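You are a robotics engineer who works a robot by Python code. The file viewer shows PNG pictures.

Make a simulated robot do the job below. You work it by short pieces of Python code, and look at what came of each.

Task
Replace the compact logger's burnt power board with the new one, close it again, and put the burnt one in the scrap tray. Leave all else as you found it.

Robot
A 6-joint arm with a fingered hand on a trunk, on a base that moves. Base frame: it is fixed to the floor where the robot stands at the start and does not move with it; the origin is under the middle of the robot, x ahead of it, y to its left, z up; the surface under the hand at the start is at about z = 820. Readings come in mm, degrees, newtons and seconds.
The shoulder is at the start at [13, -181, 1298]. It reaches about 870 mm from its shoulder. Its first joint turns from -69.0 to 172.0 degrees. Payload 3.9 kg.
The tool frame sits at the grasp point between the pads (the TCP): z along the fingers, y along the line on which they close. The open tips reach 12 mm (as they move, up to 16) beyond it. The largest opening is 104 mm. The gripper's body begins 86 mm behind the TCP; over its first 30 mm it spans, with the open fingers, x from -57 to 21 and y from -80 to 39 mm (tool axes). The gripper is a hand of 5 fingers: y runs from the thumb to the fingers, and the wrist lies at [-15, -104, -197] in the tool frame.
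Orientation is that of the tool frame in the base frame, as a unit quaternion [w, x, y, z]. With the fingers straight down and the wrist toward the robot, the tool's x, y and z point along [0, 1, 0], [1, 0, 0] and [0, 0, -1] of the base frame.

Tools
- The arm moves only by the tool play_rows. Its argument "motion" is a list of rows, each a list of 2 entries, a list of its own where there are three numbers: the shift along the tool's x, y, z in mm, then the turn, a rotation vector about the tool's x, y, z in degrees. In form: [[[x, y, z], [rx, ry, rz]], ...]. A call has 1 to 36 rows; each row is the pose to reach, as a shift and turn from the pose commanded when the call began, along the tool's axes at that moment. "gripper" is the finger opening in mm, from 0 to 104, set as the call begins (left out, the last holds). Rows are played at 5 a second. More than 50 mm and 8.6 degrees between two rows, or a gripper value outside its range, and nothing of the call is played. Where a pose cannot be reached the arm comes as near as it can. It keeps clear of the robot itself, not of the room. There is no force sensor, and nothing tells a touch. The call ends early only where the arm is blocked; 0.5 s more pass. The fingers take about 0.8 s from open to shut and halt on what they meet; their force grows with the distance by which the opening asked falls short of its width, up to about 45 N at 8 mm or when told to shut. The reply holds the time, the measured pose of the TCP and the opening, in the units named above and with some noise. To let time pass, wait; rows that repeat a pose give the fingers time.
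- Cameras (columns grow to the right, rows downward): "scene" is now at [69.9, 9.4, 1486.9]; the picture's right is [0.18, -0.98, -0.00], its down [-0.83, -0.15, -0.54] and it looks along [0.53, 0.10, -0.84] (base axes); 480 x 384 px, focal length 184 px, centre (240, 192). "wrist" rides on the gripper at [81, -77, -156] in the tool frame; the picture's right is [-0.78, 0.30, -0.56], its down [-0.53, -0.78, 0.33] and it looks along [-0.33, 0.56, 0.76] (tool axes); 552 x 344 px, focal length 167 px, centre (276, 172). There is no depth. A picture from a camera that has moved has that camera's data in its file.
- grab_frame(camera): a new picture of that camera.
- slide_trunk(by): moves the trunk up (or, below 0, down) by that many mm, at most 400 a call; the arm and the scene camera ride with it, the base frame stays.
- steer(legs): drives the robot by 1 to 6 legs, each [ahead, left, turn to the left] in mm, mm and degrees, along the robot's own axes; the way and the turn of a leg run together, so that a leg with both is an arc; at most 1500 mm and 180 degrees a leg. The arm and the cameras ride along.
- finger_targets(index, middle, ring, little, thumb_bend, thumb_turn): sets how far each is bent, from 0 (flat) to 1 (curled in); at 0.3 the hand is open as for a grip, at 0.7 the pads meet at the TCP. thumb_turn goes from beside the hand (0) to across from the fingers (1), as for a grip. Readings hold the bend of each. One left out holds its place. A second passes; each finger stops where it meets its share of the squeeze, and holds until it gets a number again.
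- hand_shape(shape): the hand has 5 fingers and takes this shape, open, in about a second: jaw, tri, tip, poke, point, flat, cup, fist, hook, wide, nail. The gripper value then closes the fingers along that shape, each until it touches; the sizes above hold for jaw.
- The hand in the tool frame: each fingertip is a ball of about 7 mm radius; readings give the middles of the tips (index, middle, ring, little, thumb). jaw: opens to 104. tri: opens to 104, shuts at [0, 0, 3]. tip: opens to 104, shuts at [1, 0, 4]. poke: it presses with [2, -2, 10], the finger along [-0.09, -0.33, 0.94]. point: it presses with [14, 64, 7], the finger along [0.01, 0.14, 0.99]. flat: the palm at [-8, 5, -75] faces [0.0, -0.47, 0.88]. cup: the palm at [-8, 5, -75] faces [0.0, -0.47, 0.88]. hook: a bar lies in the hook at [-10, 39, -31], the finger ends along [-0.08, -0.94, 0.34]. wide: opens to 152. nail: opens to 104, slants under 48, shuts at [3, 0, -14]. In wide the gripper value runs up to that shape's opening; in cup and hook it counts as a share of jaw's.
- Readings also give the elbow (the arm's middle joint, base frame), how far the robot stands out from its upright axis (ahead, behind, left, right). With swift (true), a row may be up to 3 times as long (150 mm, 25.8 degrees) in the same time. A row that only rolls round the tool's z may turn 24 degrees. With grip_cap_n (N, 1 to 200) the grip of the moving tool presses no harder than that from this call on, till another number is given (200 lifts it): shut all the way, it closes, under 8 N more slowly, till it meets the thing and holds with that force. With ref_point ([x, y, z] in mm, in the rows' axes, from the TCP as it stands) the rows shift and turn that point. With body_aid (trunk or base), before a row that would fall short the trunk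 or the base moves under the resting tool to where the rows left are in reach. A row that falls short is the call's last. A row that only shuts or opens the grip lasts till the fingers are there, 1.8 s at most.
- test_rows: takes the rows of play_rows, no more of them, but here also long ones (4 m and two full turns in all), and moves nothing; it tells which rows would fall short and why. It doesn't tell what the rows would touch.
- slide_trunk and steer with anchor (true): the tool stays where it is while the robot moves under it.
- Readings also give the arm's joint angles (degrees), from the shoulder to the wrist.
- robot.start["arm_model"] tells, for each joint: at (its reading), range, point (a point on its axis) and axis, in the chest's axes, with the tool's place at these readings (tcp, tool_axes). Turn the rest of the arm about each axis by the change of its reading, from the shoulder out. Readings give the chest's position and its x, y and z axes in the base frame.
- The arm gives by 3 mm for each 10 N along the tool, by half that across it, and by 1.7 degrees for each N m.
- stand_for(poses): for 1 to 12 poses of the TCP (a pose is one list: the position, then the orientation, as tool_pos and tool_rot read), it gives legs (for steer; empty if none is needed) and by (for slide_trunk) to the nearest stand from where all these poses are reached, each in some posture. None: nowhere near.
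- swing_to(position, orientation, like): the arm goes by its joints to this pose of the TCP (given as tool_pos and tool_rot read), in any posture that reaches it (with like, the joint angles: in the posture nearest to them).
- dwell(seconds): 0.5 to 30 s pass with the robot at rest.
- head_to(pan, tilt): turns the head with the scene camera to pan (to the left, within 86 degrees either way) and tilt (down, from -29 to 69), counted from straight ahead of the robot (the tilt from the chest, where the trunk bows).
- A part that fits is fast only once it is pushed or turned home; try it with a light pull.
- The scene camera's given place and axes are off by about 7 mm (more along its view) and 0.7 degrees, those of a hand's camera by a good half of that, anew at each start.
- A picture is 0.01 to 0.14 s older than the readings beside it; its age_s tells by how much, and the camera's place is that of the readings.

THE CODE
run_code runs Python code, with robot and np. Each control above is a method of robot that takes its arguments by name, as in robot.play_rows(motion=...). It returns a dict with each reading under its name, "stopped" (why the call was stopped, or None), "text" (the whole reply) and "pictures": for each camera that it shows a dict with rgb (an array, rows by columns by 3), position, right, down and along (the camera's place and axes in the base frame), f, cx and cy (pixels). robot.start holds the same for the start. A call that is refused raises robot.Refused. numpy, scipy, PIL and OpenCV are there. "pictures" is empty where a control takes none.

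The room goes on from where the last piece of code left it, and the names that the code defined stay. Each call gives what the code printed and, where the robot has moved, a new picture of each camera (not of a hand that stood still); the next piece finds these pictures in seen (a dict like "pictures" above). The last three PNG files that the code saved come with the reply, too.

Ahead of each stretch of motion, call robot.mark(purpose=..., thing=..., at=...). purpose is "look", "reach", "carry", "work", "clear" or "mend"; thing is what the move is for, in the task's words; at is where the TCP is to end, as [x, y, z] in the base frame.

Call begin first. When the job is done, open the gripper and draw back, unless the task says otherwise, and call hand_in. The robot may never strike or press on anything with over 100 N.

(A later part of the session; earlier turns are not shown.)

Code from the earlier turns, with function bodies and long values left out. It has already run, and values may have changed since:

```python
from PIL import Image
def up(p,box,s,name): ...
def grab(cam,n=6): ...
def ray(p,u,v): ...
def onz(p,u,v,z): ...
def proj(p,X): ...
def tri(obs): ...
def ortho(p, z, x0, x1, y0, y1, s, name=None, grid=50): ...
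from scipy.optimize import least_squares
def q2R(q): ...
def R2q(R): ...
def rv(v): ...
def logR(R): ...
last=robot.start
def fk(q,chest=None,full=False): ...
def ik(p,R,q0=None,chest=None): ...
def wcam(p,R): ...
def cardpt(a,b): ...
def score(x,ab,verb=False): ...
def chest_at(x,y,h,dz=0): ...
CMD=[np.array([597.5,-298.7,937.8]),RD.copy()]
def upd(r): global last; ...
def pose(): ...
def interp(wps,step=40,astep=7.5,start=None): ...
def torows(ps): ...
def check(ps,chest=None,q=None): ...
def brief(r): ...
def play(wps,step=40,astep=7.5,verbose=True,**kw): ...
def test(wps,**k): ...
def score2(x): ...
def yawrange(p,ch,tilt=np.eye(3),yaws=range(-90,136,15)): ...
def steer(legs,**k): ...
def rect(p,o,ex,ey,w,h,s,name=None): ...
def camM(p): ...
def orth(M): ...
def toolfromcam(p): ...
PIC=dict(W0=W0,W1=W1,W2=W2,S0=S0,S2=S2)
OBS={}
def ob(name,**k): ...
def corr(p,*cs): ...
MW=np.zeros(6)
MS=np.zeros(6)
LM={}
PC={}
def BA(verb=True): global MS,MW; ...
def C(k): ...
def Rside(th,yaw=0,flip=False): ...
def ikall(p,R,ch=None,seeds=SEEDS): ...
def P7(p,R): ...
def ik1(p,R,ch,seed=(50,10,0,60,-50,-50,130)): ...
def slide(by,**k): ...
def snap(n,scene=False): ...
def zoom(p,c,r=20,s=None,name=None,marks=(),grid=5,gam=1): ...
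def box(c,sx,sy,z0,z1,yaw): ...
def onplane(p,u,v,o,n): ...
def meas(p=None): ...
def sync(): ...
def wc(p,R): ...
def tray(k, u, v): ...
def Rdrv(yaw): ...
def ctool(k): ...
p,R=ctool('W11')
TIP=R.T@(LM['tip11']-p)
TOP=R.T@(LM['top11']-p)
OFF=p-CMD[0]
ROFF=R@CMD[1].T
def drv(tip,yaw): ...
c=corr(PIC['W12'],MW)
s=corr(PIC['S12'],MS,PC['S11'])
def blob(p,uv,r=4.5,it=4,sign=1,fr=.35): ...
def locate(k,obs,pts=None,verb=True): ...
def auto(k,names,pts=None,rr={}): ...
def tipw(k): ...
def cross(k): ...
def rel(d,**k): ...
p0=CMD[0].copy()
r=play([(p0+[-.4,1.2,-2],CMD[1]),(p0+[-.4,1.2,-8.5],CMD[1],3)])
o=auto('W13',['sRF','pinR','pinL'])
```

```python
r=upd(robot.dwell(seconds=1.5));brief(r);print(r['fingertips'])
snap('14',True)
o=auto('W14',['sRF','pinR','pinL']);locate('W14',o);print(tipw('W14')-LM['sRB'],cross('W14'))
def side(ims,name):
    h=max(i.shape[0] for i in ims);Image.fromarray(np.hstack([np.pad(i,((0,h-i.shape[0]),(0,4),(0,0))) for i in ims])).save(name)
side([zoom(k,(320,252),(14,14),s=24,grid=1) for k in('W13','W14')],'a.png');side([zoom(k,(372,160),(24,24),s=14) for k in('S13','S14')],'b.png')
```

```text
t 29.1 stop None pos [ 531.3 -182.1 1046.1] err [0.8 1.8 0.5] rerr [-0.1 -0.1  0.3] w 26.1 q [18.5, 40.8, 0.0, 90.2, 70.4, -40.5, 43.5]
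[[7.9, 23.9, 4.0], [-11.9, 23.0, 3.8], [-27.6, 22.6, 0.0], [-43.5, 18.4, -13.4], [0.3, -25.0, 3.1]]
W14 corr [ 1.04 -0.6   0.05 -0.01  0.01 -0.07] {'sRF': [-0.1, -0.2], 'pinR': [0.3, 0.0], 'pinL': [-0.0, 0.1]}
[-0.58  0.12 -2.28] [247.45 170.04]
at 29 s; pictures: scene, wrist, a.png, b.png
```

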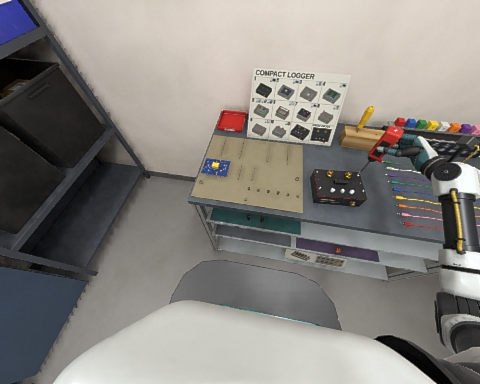

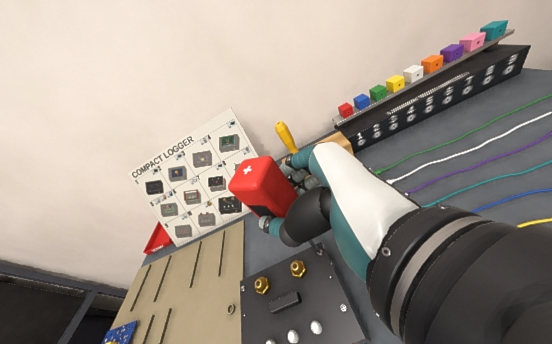

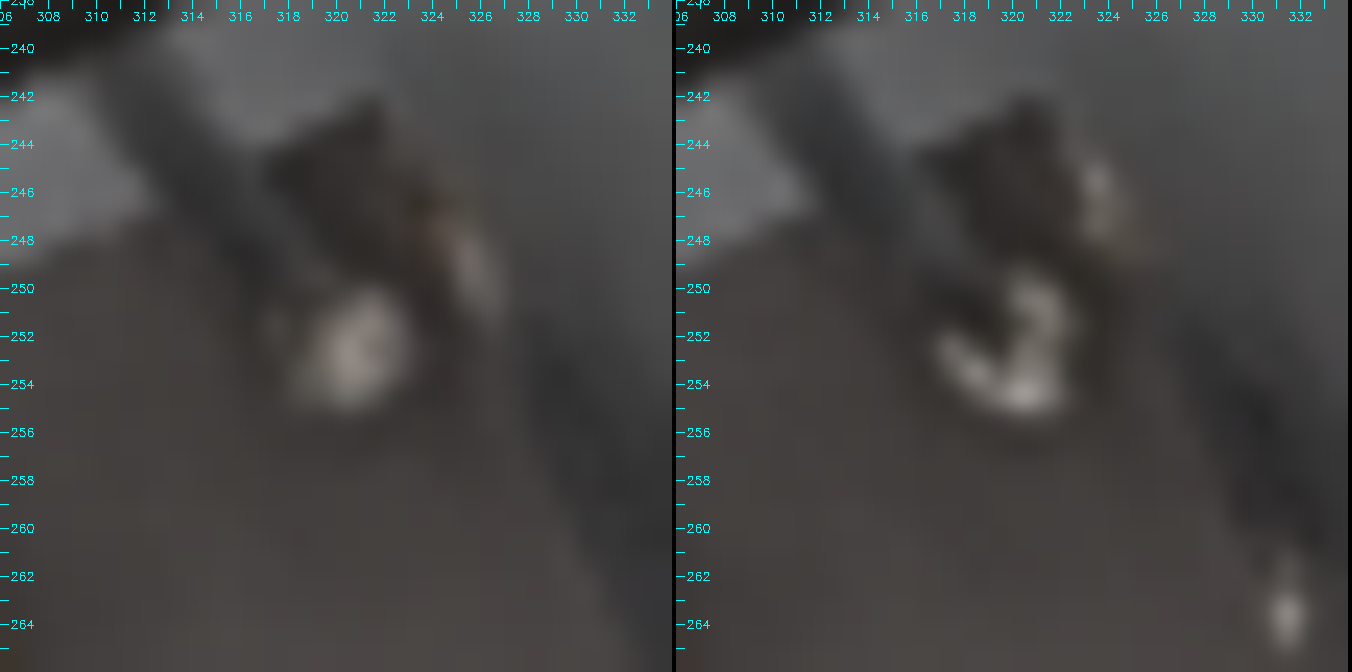

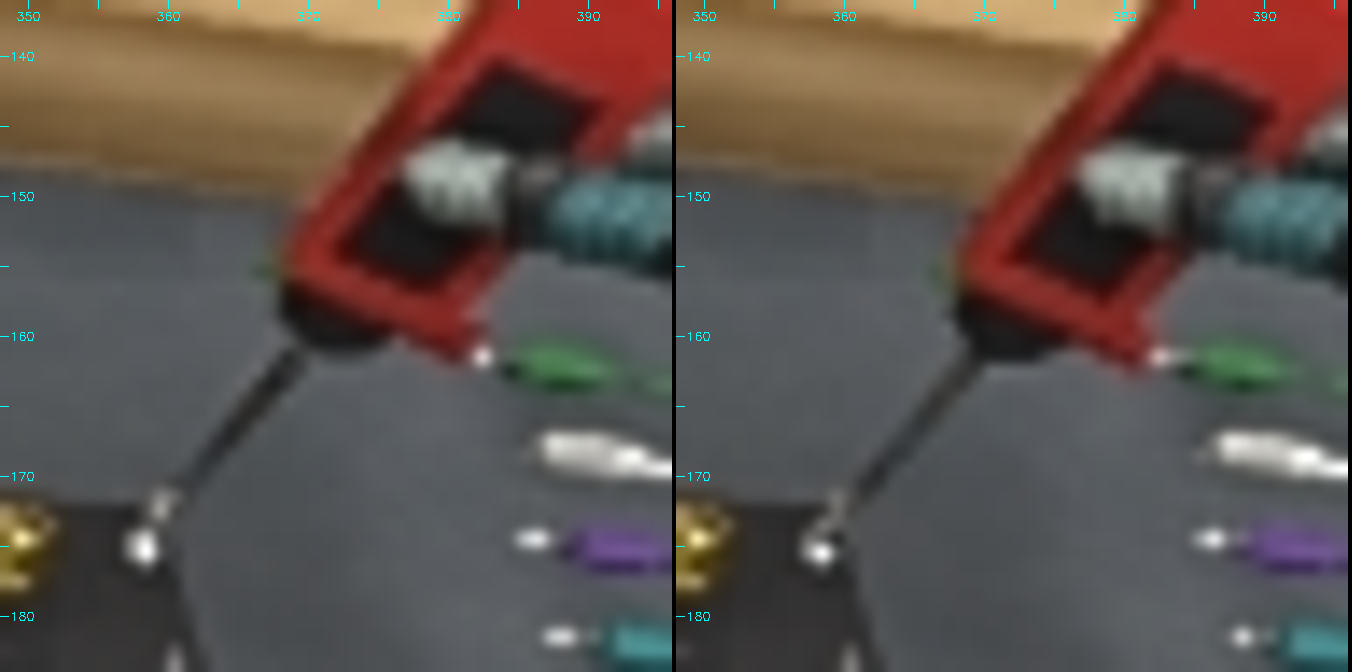

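```python
side([zoom('S11',(383,148),(14,14),s=16,grid=0),zoom('S12',(374,156),(14,14),s=16,grid=0),zoom('S14',(373,157),(14,14),s=16,grid=0)],'a.png')
side([zoom('W0',(302,117),(14,14),s=16,grid=0,gam=.6),zoom('S0',(340,136),(14,14),s=16,grid=0,gam=.6),zoom('W5',(247,228),(14,14),s=16,grid=0,gam=.6)],'b.png')
for k in('S11','S12','S13','S14'):
    p,R=ctool('W'+k[1:]);a=R@(TOP-TIP);a/=np.linalg.norm(a);X=p+R@TIP+a*98;fw=R[:,2]-a*(R[:,2]@a);fw/=np.linalg.norm(fw)
    s=corr(PIC[k],MS,PC['S11']);print(k,[np.round(proj(s,X+fw*t),1).tolist() for t in(-30,-20,0,15,20,25)])
```

```text
S11 [[389.7, 153.7], [386.6, 152.3], [380.6, 149.5], [376.1, 147.4], [374.6, 146.7], [373.2, 146.0]]
S12 [[382.3, 161.0], [379.4, 159.6], [373.6, 156.9], [369.4, 154.9], [368.0, 154.3], [366.6, 153.6]]
S13 [[380.7, 162.3], [377.8, 160.9], [372.1, 158.2], [367.9, 156.2], [366.6, 155.6], [365.2, 154.9]]
S14 [[380.8, 162.4], [377.9, 161.1], [372.3, 158.4], [368.1, 156.4], [366.7, 155.7], [365.3, 155.1]]
at 29 s; pictures: a.png, b.png
```

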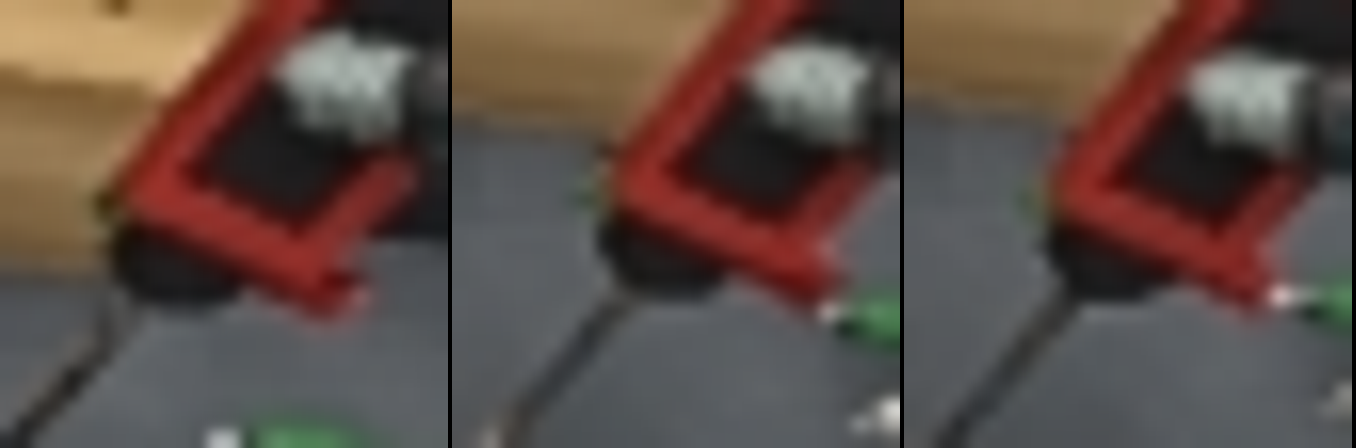

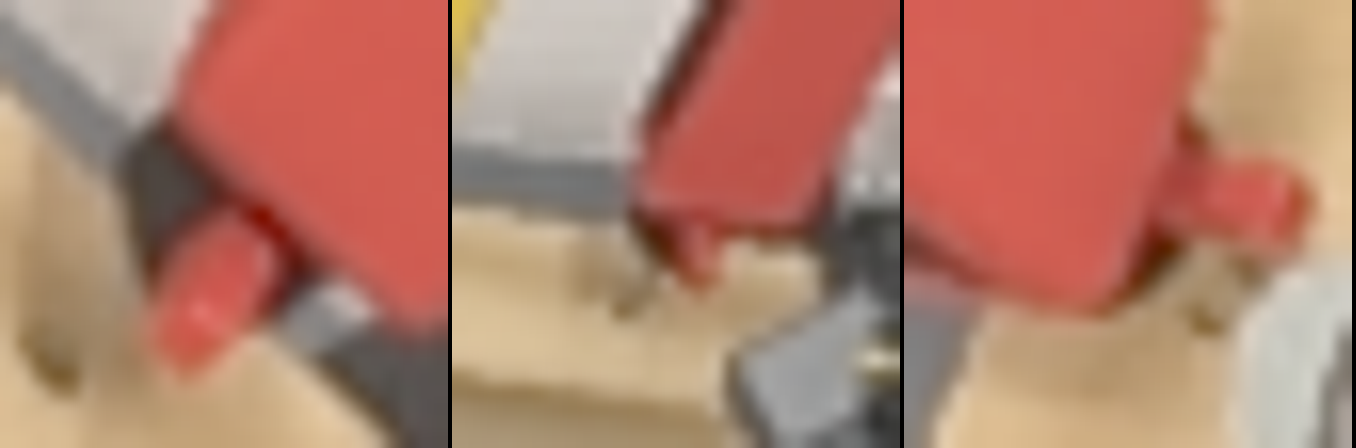

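```python
def status(k,scr=None,names=('sRF','pinR','pinL')):
    o=auto(k,names);locate(k,o,verb=False);print(k,'tip-screw',tipw(k)-LM[scr],'cross',cross(k),last['fingertips'])
p0=CMD[0].copy()
r=play([(p0+[0,0,-3.5],CMD[1],2)])
snap('15',True);status('W15','sRB')
r=upd(robot.dwell(seconds=1));brief(r)
snap('16',True);status('W16','sRB')
side([zoom(k,(320,252),(14,14),s=16,grid=1) for k in('W14','W15','W16')],'a.png');side([zoom(k,(370,162),(19,19),s=12) for k in('S14','S15','S16')],'b.png')
```

```text
t 29.7 stop None pos [ 529.5 -181.1 1044.9] err [-1.   2.8  2.8] rerr [-0.2 -0.1  0.2] w 26.0 q [18.4, 40.7, 0.0, 90.2, 70.4, -40.4, 43.5]
W15 tip-screw [-0.84  1.17 -3.47] cross [246.81 170.24] [[8.9, 23.8, 3.7], [-11.9, 23.0, 3.8], [-27.6, 22.6, 0.0], [-43.5, 18.4, -13.4], [0.3, -25.0, 3.1]]
t 30.7 stop None pos [ 529.1 -180.9 1044.8] err [-1.4  3.   2.7] rerr [-0.1 -0.3  0.3] w 26.0 q [18.4, 40.8, 0.0, 90.2, 70.5, -40.3, 43.3]
W16 tip-screw [-1.15  0.77 -3.58] cross [246.72 170.19] [[8.9, 23.8, 3.7], [-11.9, 23.0, 3.8], [-27.6, 22.6, 0.0], [-43.5, 18.4, -13.4], [0.3, -25.0, 3.1]]
at 31 s; pictures: scene, wrist, a.png, b.png
```

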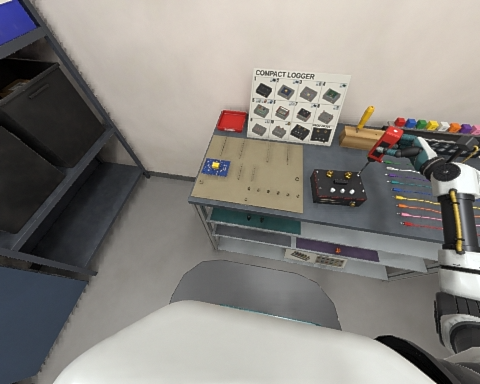

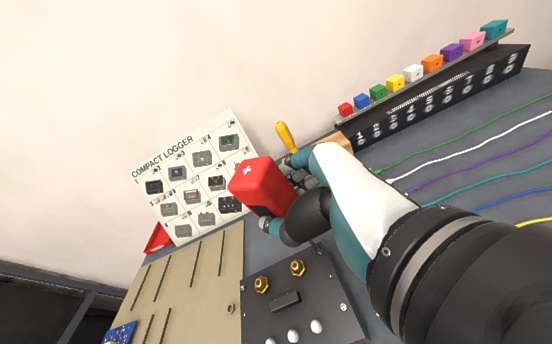

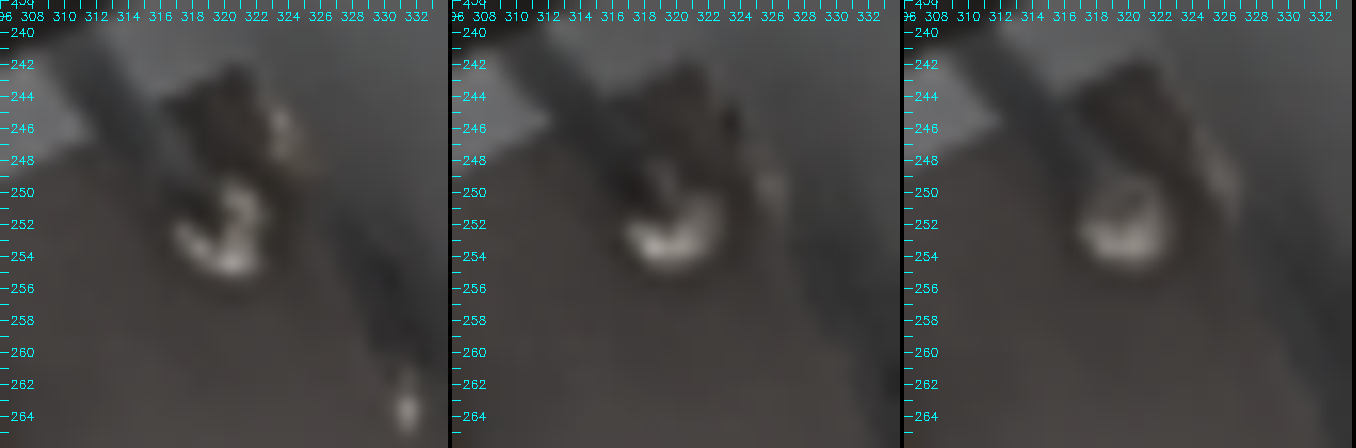

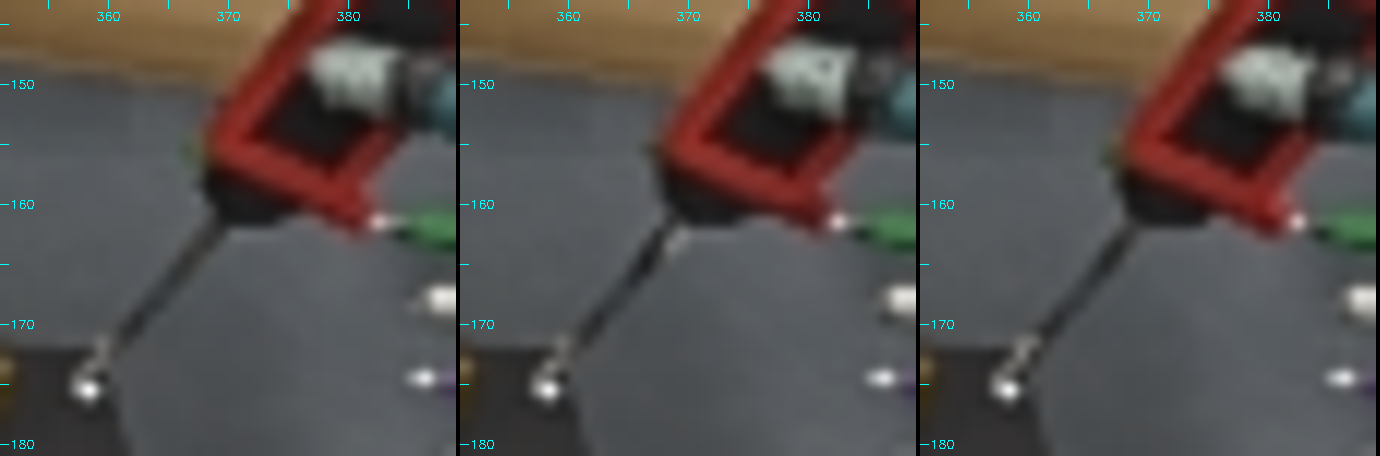

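```python
def about(pt,ang,base=None):
    p0,R0=base or CMD;Rz=rv([0,0,ang]);return (pt+Rz@(p0-pt),Rz@R0)
ax=LM['sRB']-OFF
wps=[about(ax,a) for a in(5,10,15,20,20,20)]
print(check(wps))
r=play(wps)
snap('17',True);status('W17','sRB')
side([zoom(k,(320,252),(14,14),s=24,grid=1) for k in('W16','W17')],'a.png');side([zoom(k,(372,160),(24,24),s=14) for k in('S16','S17')],'b.png')
```

```text
(np.float64(0.0), np.float64(50.5), array([ 37.,  40.,   0.,  63.,  95., -65.,   9.]))
t 34.9 stop None pos [ 529.2 -181.4 1043.9] err [-0.3  2.2  1.8] rerr [-0.  -0.2  0. ] w 26.2 q [35.4, 40.3, 0.0, 65.5, 94.8, -63.9, 10.4]
W17 tip-screw [-0.35  0.86 -7.97] cross [246.65 169.86] [[7.4, 23.2, 4.2], [-11.0, 24.0, 4.1], [-26.5, 24.2, 0.8], [-43.5, 18.4, -13.4], [0.3, -25.0, 3.1]]
at 36 s; pictures: scene, wrist, a.png, b.png
```

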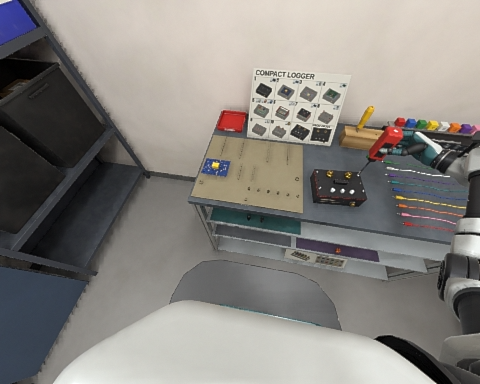

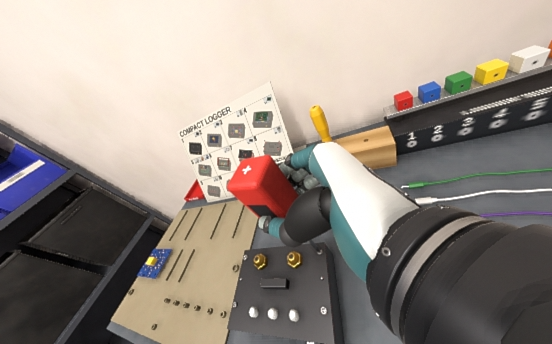

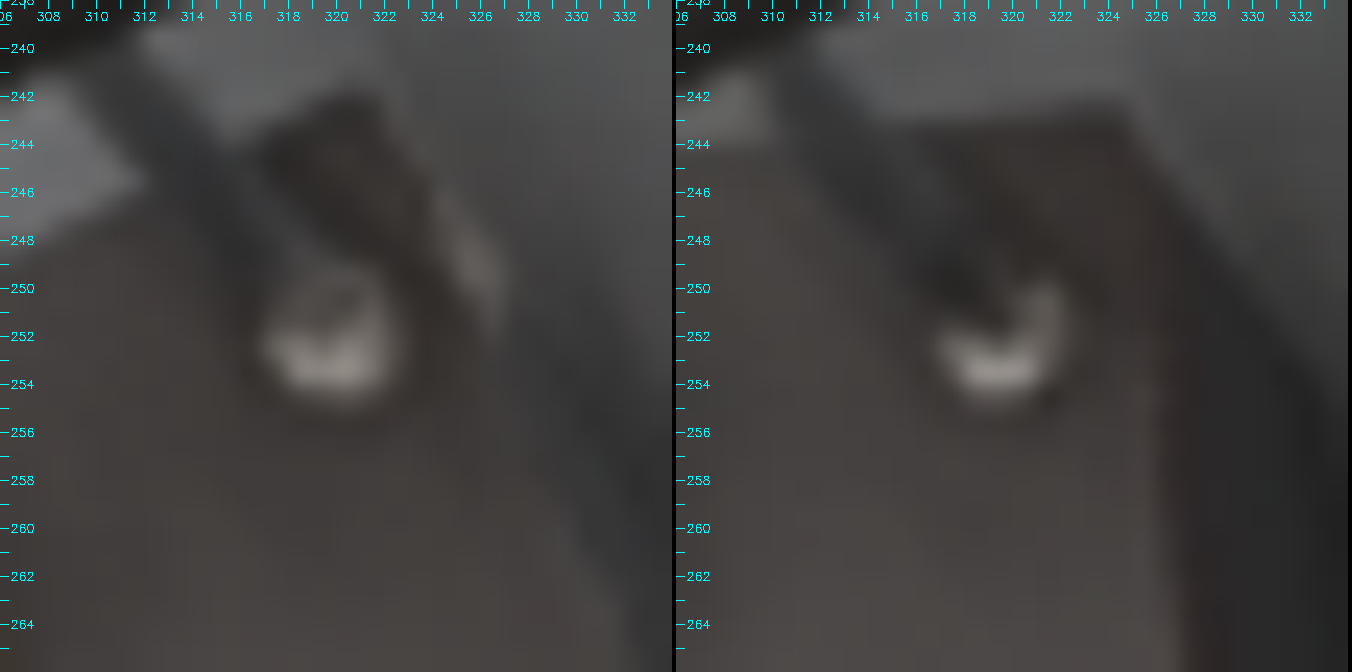

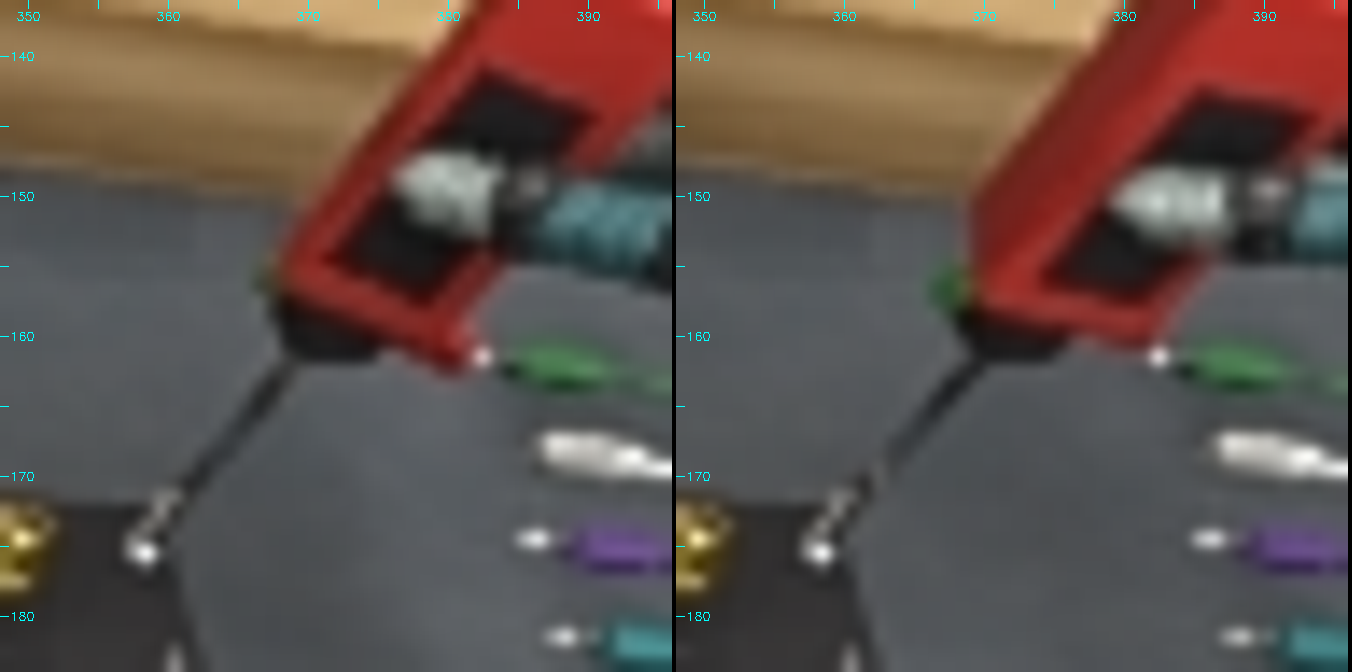

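```python
robot.mark(purpose='carry',thing='red power screwdriver to its block, to switch its direction',at=[788,-307,990])
p0,R0=CMD[0].copy(),CMD[1].copy()
tgt=drv(LM['rHole2']+[-82,91,20+90],-3)
r=play([(p0+[0,0,14],R0,7),(p0+[10,0,50],R0,25),tgt],step=35,astep=7)
steer([[81,-91,0]])
slide(-90)
snap('18',True)
c=corr(PIC['W18'],MW)
print(cross('W18'),last['fingertips'])
zoom('W18',(320,254),(25,20),name='a.png',grid=1,marks=[proj(c,LM['rHole2']),proj(wc(np.zeros(3),np.eye(3)),TIP)]);
```

```text
t 39.9 stop None pos [ 710.6 -212.2 1163.9] err [0.4 2.2 1.2] rerr [0.1 0.1 0.3] w 26.7 q [61.3, 6.1, 0.0, 38.2, -52.0, -46.4, 131.0]
None [-3.8, 90.4, 0.2] [788.5, -305.2, 1164.4] [0.03, 0.84, -0.011, 0.542] [805.0, 284.0, 284.0, 456.0] [-25.1, 86.2, 1296.7]
None [786.9, -305.0, 1074.5] [0.029, 0.84, -0.012, 0.541] [-11.4, 87.4, 1205.4] [[0.9981, 0.0033, -0.0614], [-0.0032, 1.0, 0.0025], [0.0614, -0.0023, 0.9981]] [316.9, -127.1, 1050.0] [60.8, 6.1, 0.0, 46.2, -48.4, -49.7, 126.2] [-310.0, 147.0]
[248.94 169.18] [[5.3, 23.9, 4.3], [-9.9, 23.0, 4.3], [-27.7, 22.8, -0.3], [-41.5, 18.6, -13.0], [0.3, -25.0, 3.1]]
a.png origin 295 234 scale 25
at 44 s; pictures: scene, wrist, a.png
```

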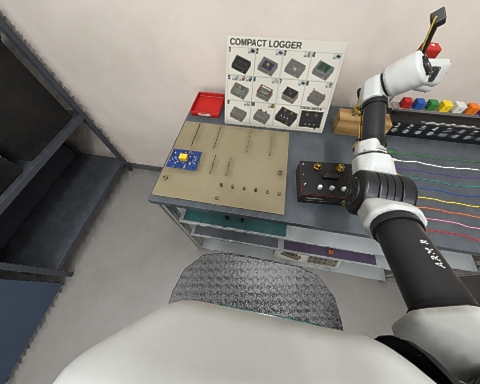

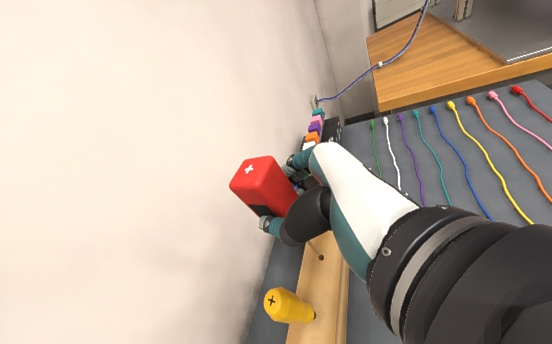

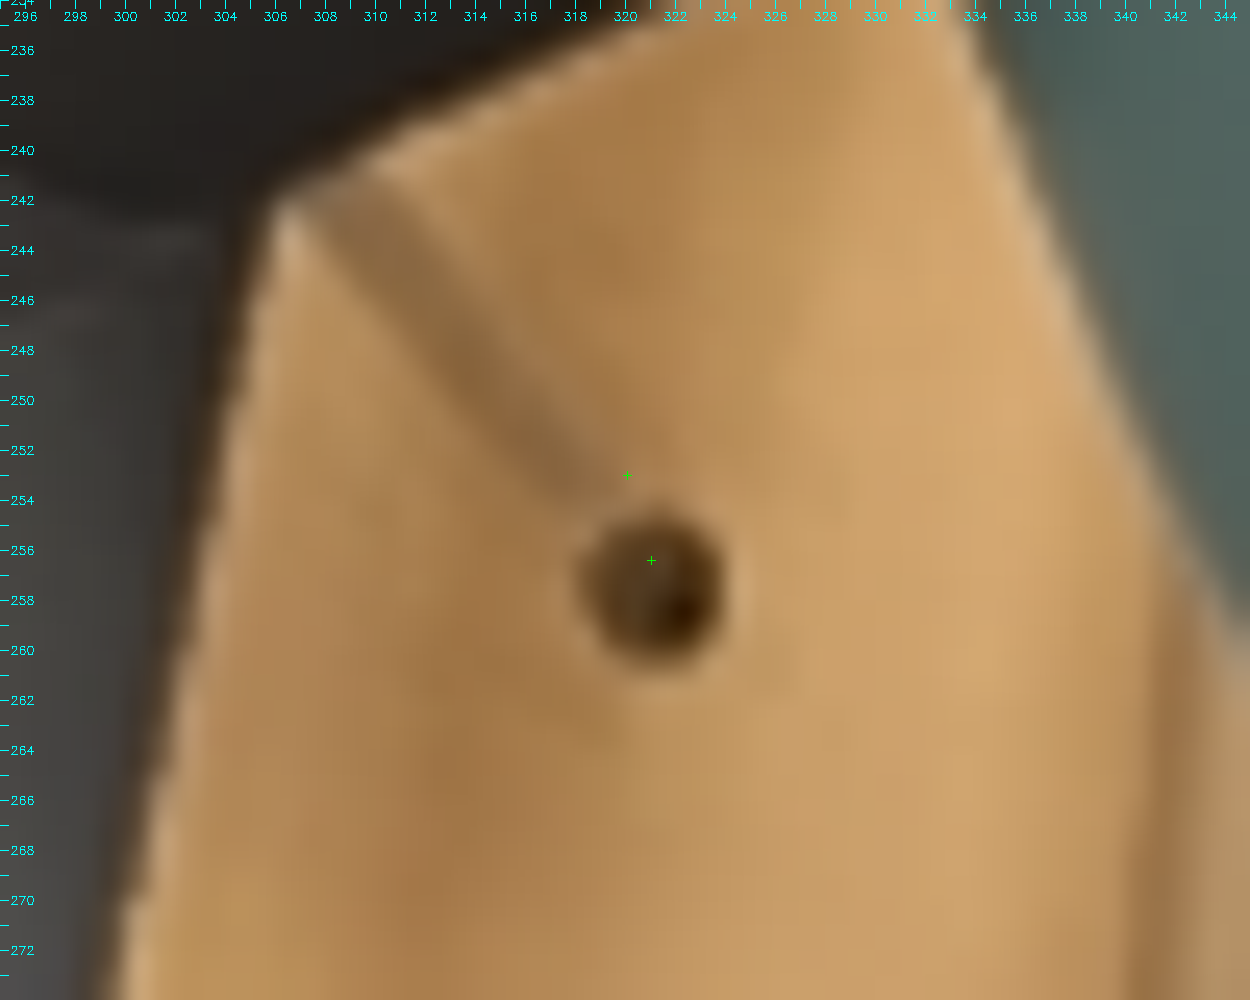

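```python
C0=wc(np.zeros(3),np.eye(3))
def tip_from_px(uv):
    d=ray(C0,*uv);return C0['position']+d*np.linalg.norm(TIP-C0['position'])
def aim(k,tipuv,tgtuv,z):
    c=corr(PIC[k],MW);p,R=toolfromcam(PIC[k]);t=p+R@tip_from_px(tipuv);g=onz(c,*tgtuv,z);return g-t
d=aim('W18',(318.6,254.0),(321.1,257.7),888.8);print(d)
p0,R0=CMD[0].copy(),CMD[1].copy()
q=p0+[d[0],d[1],0]
r=play([(q+[0,0,-10],R0,10),(q+[0,0,-30],R0,10),(q+[0,0,-70],R0,20),(np.r_[q[:2],989.5],R0,8)])
snap('19');print(cross('W19'),r['fingertips'])
```

```text
[  2.88  -1.04 -23.32]
t 45.6 stop None pos [ 791.1 -306.8  988.9] err [ 0.7 -1.1 -0.6] rerr [ 0.1 -0.  -0. ] w 26.7 q [57.5, 6.8, 0.0, 34.7, -59.5, -40.6, 142.9]
[249.06 169.13] [[5.3, 23.9, 4.3], [-9.9, 23.0, 4.3], [-27.7, 22.8, -0.3], [-42.2, 18.0, -11.9], [0.3, -25.0, 3.1]]
at 46 s; pictures: scene, wrist
```

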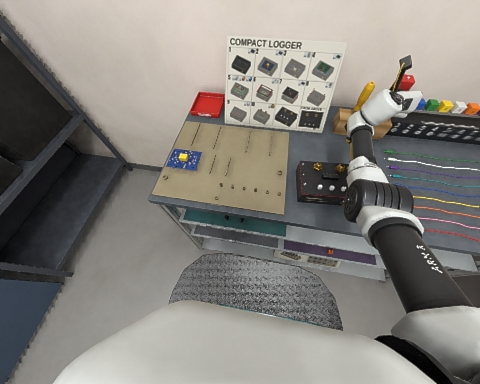

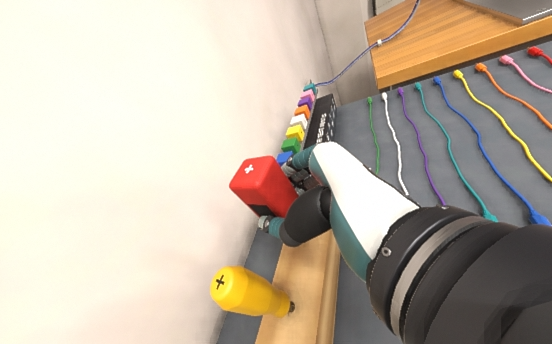

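```python
Rg=Rside(68,-3)
robot.mark(purpose='clear',thing='red power screwdriver',at=[733,-303,985])
p0,R0=CMD[0].copy(),CMD[1].copy()
r=play([(p0,R0),(p0,R0),(np.array([733,-303,985.]),Rg,25)],gripper=70)
snap('20')
robot.mark(purpose='reach',thing="red end of the screwdriver's direction slide",at=[738,-302,923])
r=upd(robot.hand_shape(shape='poke'));print(r['fingertips'],r['bend'])
snap('21')
wp=[(np.array([733,-302,924.]),Rg,25)]
print(check(interp(wp)),test(wp))
zoom('W20',(270,210),(80,60),name='a.png');zoom('W21',(270,210),(80,60),name='b.png');
```

```text
t 48.6 stop None pos [ 733.9 -303.8  983.1] err [ 0.9 -0.8 -1.9] rerr [-0.2  0.1 -0. ] w 71.8 q [43.1, 7.1, 0.0, 60.3, -49.3, -47.0, 133.5]
[[2.2, -1.0, 3.3], [-9.3, -3.8, -42.3], [-24.3, -6.8, -49.0], [-38.6, -8.2, -55.5], [14.2, 3.0, -35.7]] [0.71, 0.9, 0.91, 0.92, 1.0, 0.88]
(np.float64(0.0), np.float64(25.6), array([ 41.,   7.,   0.,  51., -58., -40., 146.])) every row is in reach
fingertips at the last pose, as now bent (base frame): [[738.0, -302.0, 923.0], [692.0, -297.0, 930.0], [680.0, -293.0, 917.0], [669.0, -291.0, 908.0], [706.0, -304.0, 949.0]]
a.png origin 190 150 scale 8
b.png origin 190 150 scale 8
at 50 s; pictures: scene, wrist, a.png, b.png
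```

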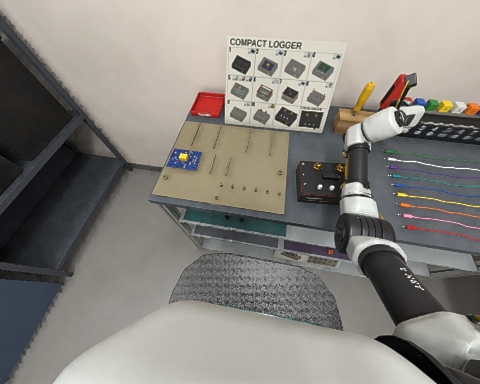

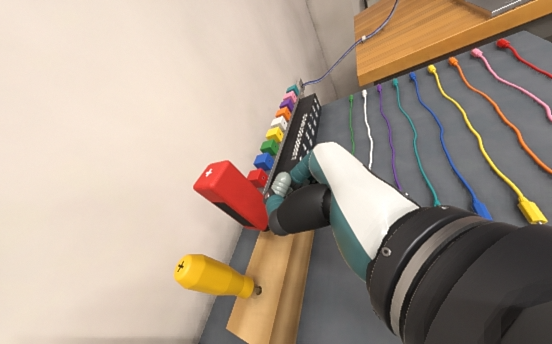

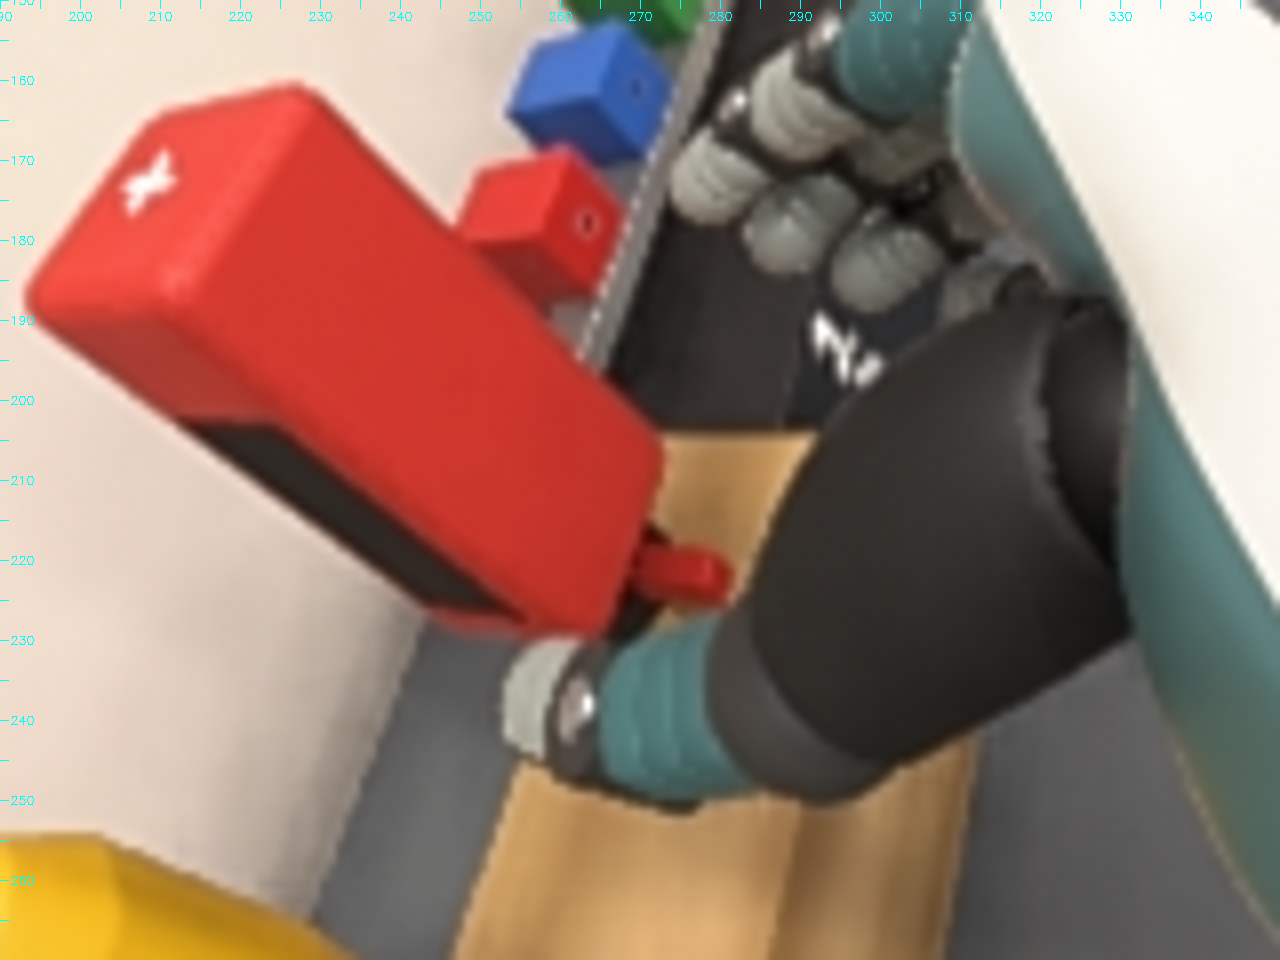

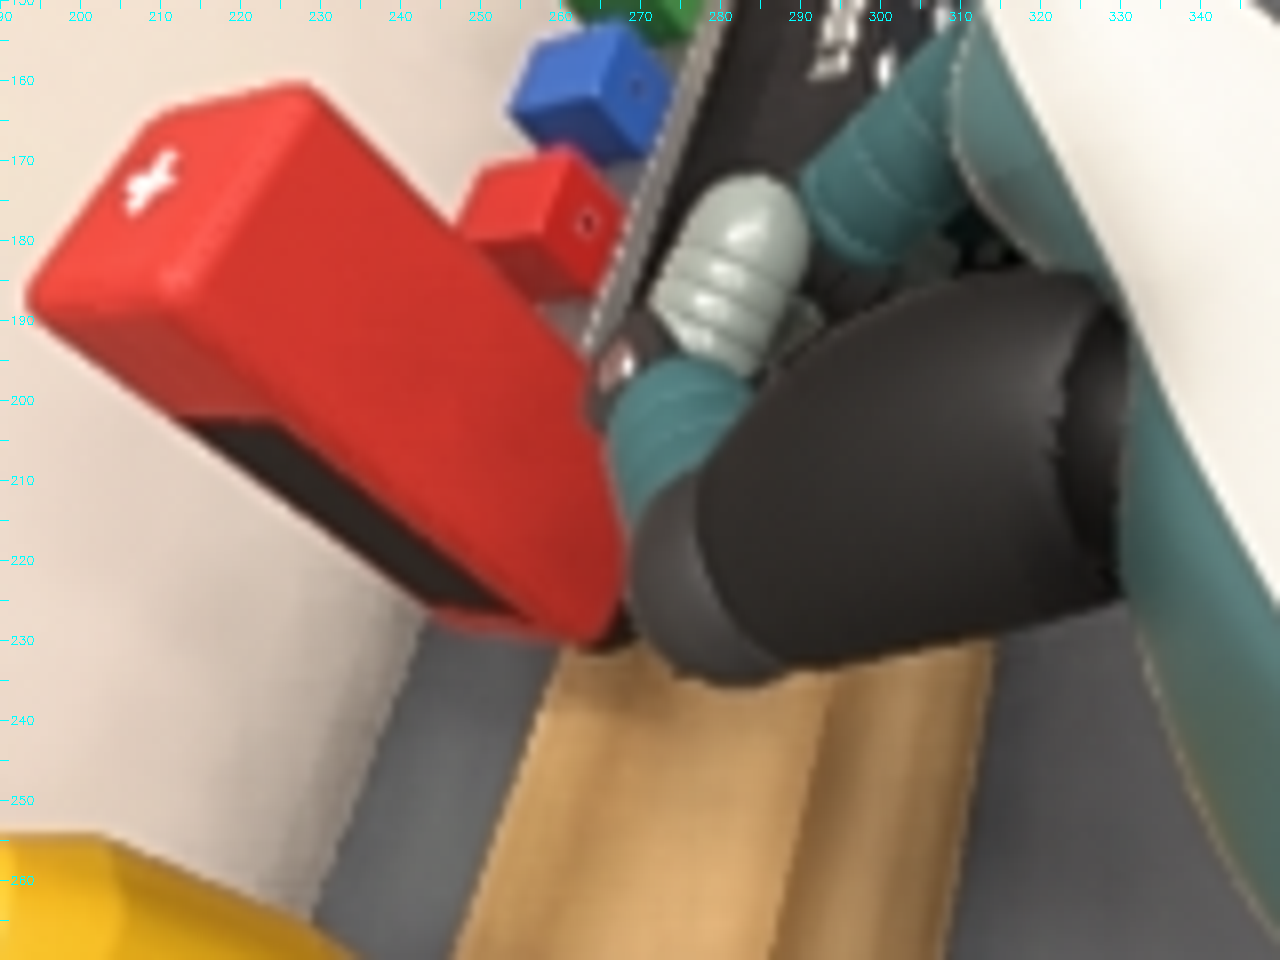

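```python
FT={'W20':np.array([[6,42.8,3.5],[-11,42.8,4],[-27.3,43,.5],[0,-43,2.2]]),'W0':np.array([[6,58.5,3],[-11.1,58.5,4],[-27.3,59,1.2],[-.1,-59.1,1.8]])}
def circ(c,X,r=7):
    d=X-c['position'];d/=np.linalg.norm(d);a=np.cross(d,[1,0,0]);a/=np.linalg.norm(a);b=np.cross(d,a);t=np.linspace(0,2*np.pi,40)[:,None];return proj(c,X+r*(a*np.cos(t)+b*np.sin(t)))
zoom('W20',(280,208),(40,45),name='a.png',marks=[circ(C0,X) for X in FT['W20']]);zoom('W3',(280,208),(45,62),name='b.png',marks=[circ(C0,X) for X in FT['W0']]);
```

```text
a.png origin 240 163 scale 11
b.png origin 235 146 scale 8
at 50 s; pictures: a.png, b.png
```

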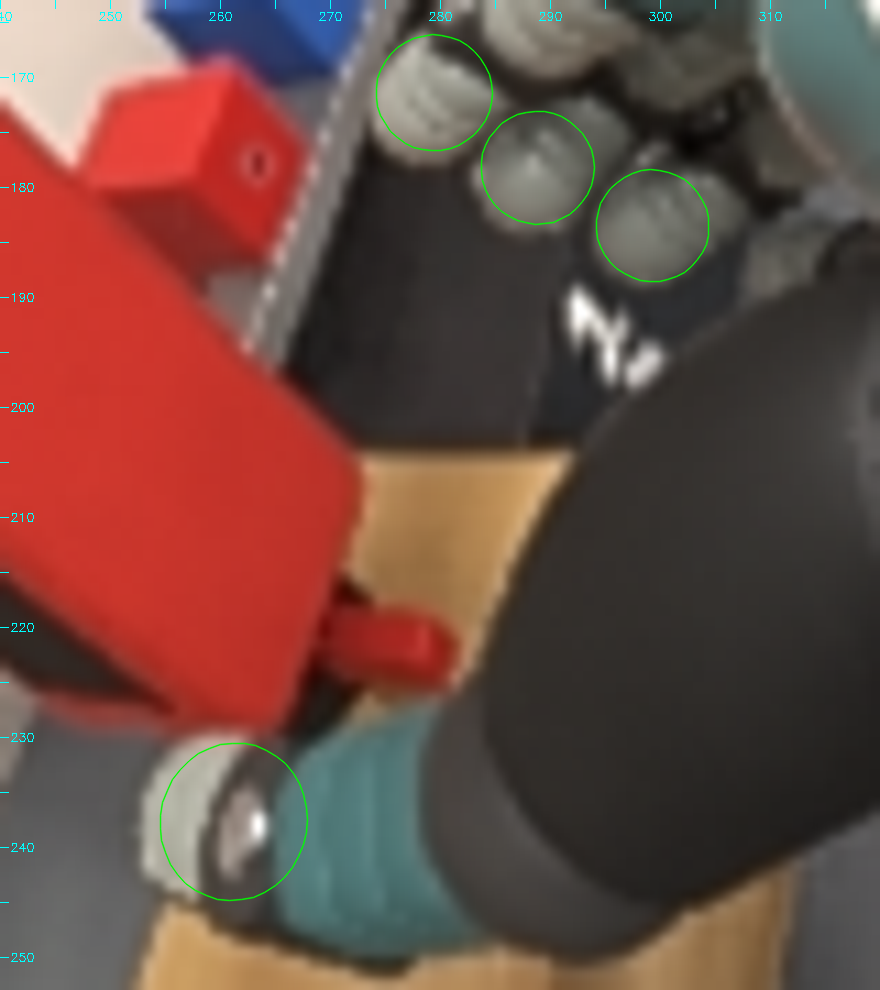

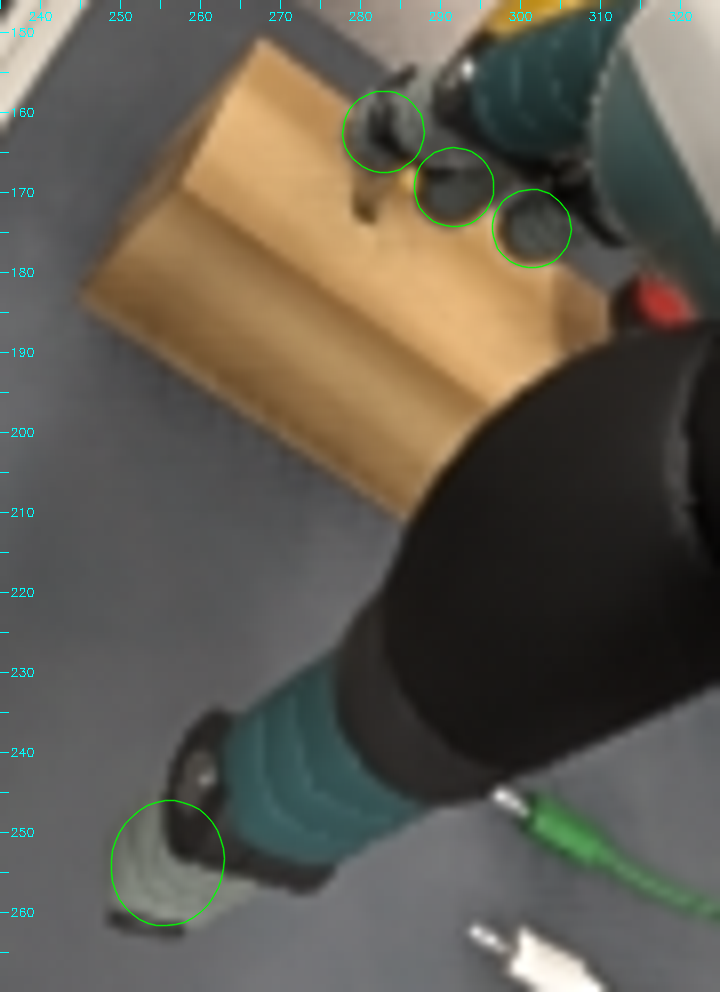

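```python
ob('redjack',W20=(263.3,177.8));ob('yTop',W20=tuple(blob(PIC['W20'],(180.5,266),r=7,sign=-1)));print(OBS['yTop']['W20'])
locate('W20',{n:OBS[n]['W20'] for n in('redjack','yTop')})
c=C('W20')
print(tri([(C('W0'),299.2,124.6),(C('W5'),257.2,227)]))
print(onz(c,279.8,222.8,922),onplane(c,279.8,222.8,[760,-304,0],np.array([0,1.,0])),onz(c,208.6,172.7,1044.5))
print(ctool('W20')[0]-CMD[0],toolfromcam(PIC['W21'])[0]-CMD[0],pose()[0]-CMD[0])
```

```text
[180.97 266.74]
W20 corr [-0.89 -0.85  1.07 -0.02 -0.    0.05] {'redjack': [0.0, 0.2], 'yTop': [-0.0, -0.1]}
(array([ 761.21, -303.73,  922.84]), [array([0.1, 0.1]), array([-0. ,  0.1])])
[ 763.2  -304.91  922.  ] [ 761.71 -304.    924.04] [ 790.09 -308.63 1044.5 ]
[ 1.44 -1.52 -2.94] [ 0.3  -0.4  -3.04] [ 1.  -0.7 -1.7]
at 50 s; pictures: none, as the robot has not moved
```

```python
u=np.array([.9986,-.052,0]);pc=np.array([750,-304.6,924.2])
robot.mark(purpose='work',thing="red end of the screwdriver's direction slide",at=[762,-305,924])
r=play([(pc-u*16+[0,0,12],Rg,25),(pc-u*8,Rg,10),(pc+u*12,Rg,4)])
snap('22',True);print(r['fingertips'][0])
zoom('W22',(240,185),(80,60),name='a.png');
```

```text
clock: 52.8
tool_pos: [751.7, -301.1, 952.8]
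tool_rot: [0.015, 0.819, -0.02, 0.574]
width: 0.1
shape: poke
bend: [0.71, 0.93, 0.95, 0.96, 1.0, 1.0]
fingertips: [[2.0, -0.2, 3.9], [-8.5, -3.5, -46.8], [-24.9, -7.0, -54.9], [-37.3, -8.4, -60.4], [6.8, -2.7, -41.1]]
joint angles: [45.1, 7.2, 0.0, 48.8, -58.7, -40.1, 146.7]
elbow: [267.8, -133.6, 979.6]
joints allow a turn about the tool's z of: [80.0, -40.0]
trunk travel left (down, up): [-310.0, 148.0]
robot x, y, heading: [-3.8, 90.5, 0.2]
stands out: [766.0, 284.0, 284.0, 434.0]
chest position: [-14.8, 86.9, 1204.8]
chest axes: [[0.9982, 0.0033, -0.0602], [-0.0031, 1.0, 0.0021], [0.0602, -0.0019, 0.9982]]
head pan, tilt: [10.1, 56.9]
stopped in row 7: the arm was blocked; the commanded pose is now the measured one
t 52.8 stop stopped in row 7: the arm was blocked; the commanded pose is now the measured one pos [ 751.7 -301.1  952.8] err [-10.3   4.1  28.6] rerr [-0.2 -2.   0.1] w 0.1 q [45.1, 7.2, 0.0, 48.8, -58.7, -40.1, 146.7]
[2.0, -0.2, 3.9]
a.png origin 160 125 scale 8
at 53 s; pictures: scene, wrist, a.png
```

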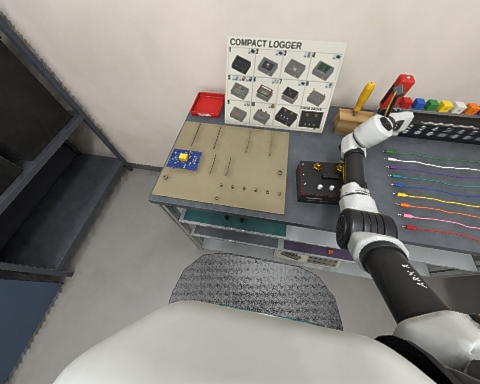

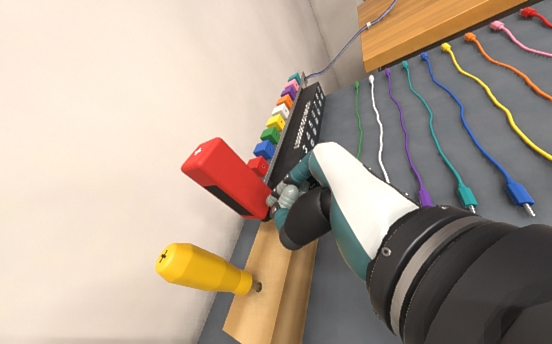

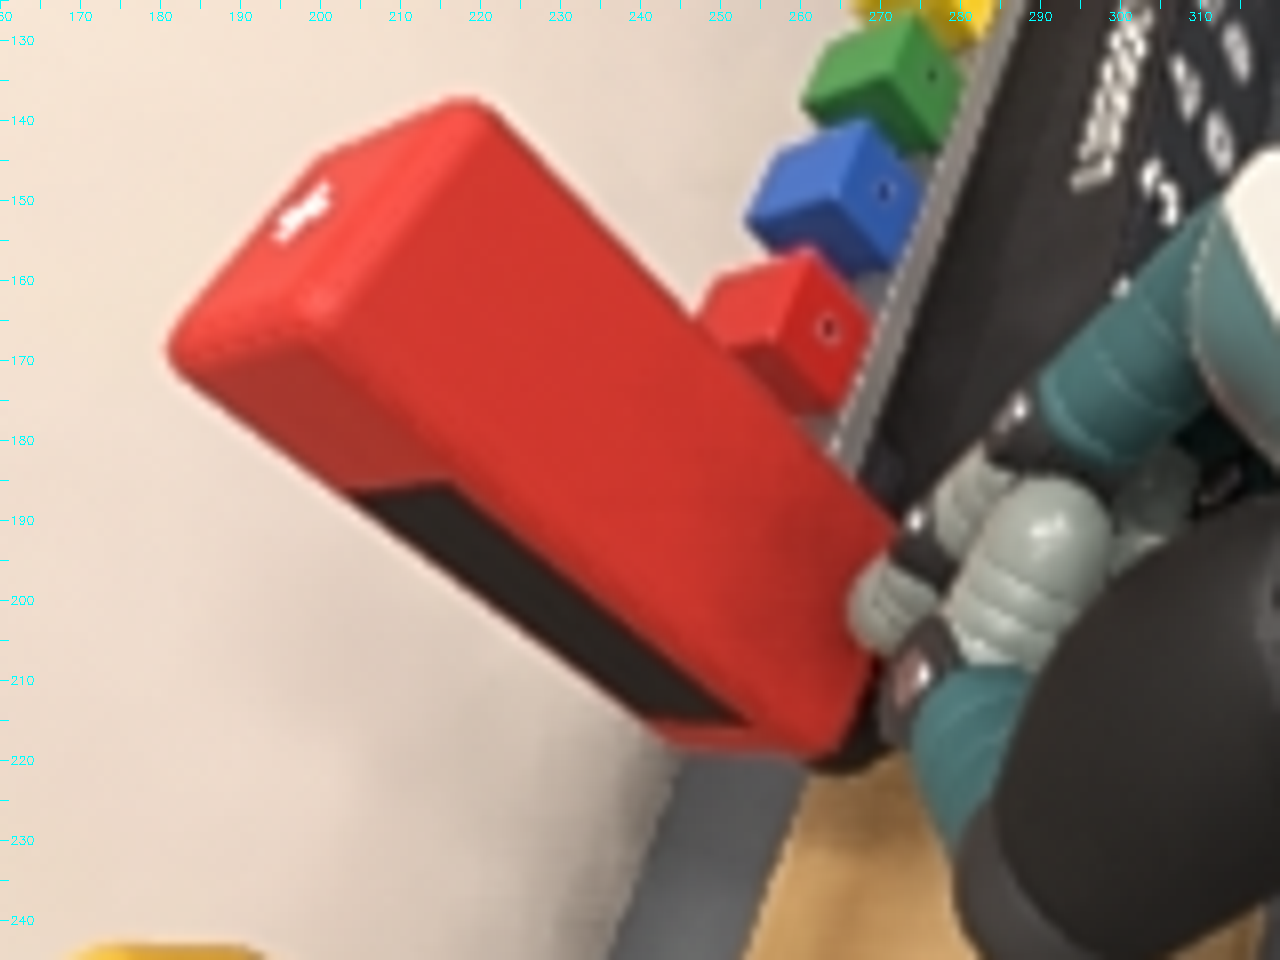

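```python
sync()
q=np.array(last['joint angles']);p,R,pts=fk(q,full=True);print(p,pts)
qi,e=ik(pc,Rg);print(qi,fk(qi,full=True)[2])
side([zoom('S18',(345,175),(55,60),s=6),zoom('S22',(345,175),(55,60),s=6)],'a.png')
zoom('S22',(385,190),(95,125),name='b.png',marks=[proj(corr(PIC['S22'],MS),X) for X in pts[3:]]);
```

```text
[ 749.59 -299.14  955.19] [[  23.75  -21.38 1203.57]
 [  23.97  -91.08 1203.62]
 [  89.55 -103.3  1130.16]
 [ 264.97 -131.79  978.45]
 [ 361.73 -142.31  950.  ]
 [ 564.37 -185.45 1008.2 ]
 [ 603.97 -220.54  993.29]]
[ 45.64   7.73   0.    42.9  -61.59 -38.09 150.93] [[  23.75  -21.38 1203.57]
 [  23.97  -91.08 1203.62]
 [  90.16 -104.2  1130.87]
 [ 266.83 -134.81  981.03]
 [ 360.37 -146.8   943.75]
 [ 567.17 -190.5   984.18]
 [ 606.09 -225.66  967.74]]
b.png origin 290 65 scale 4
at 53 s; pictures: a.png, b.png
```

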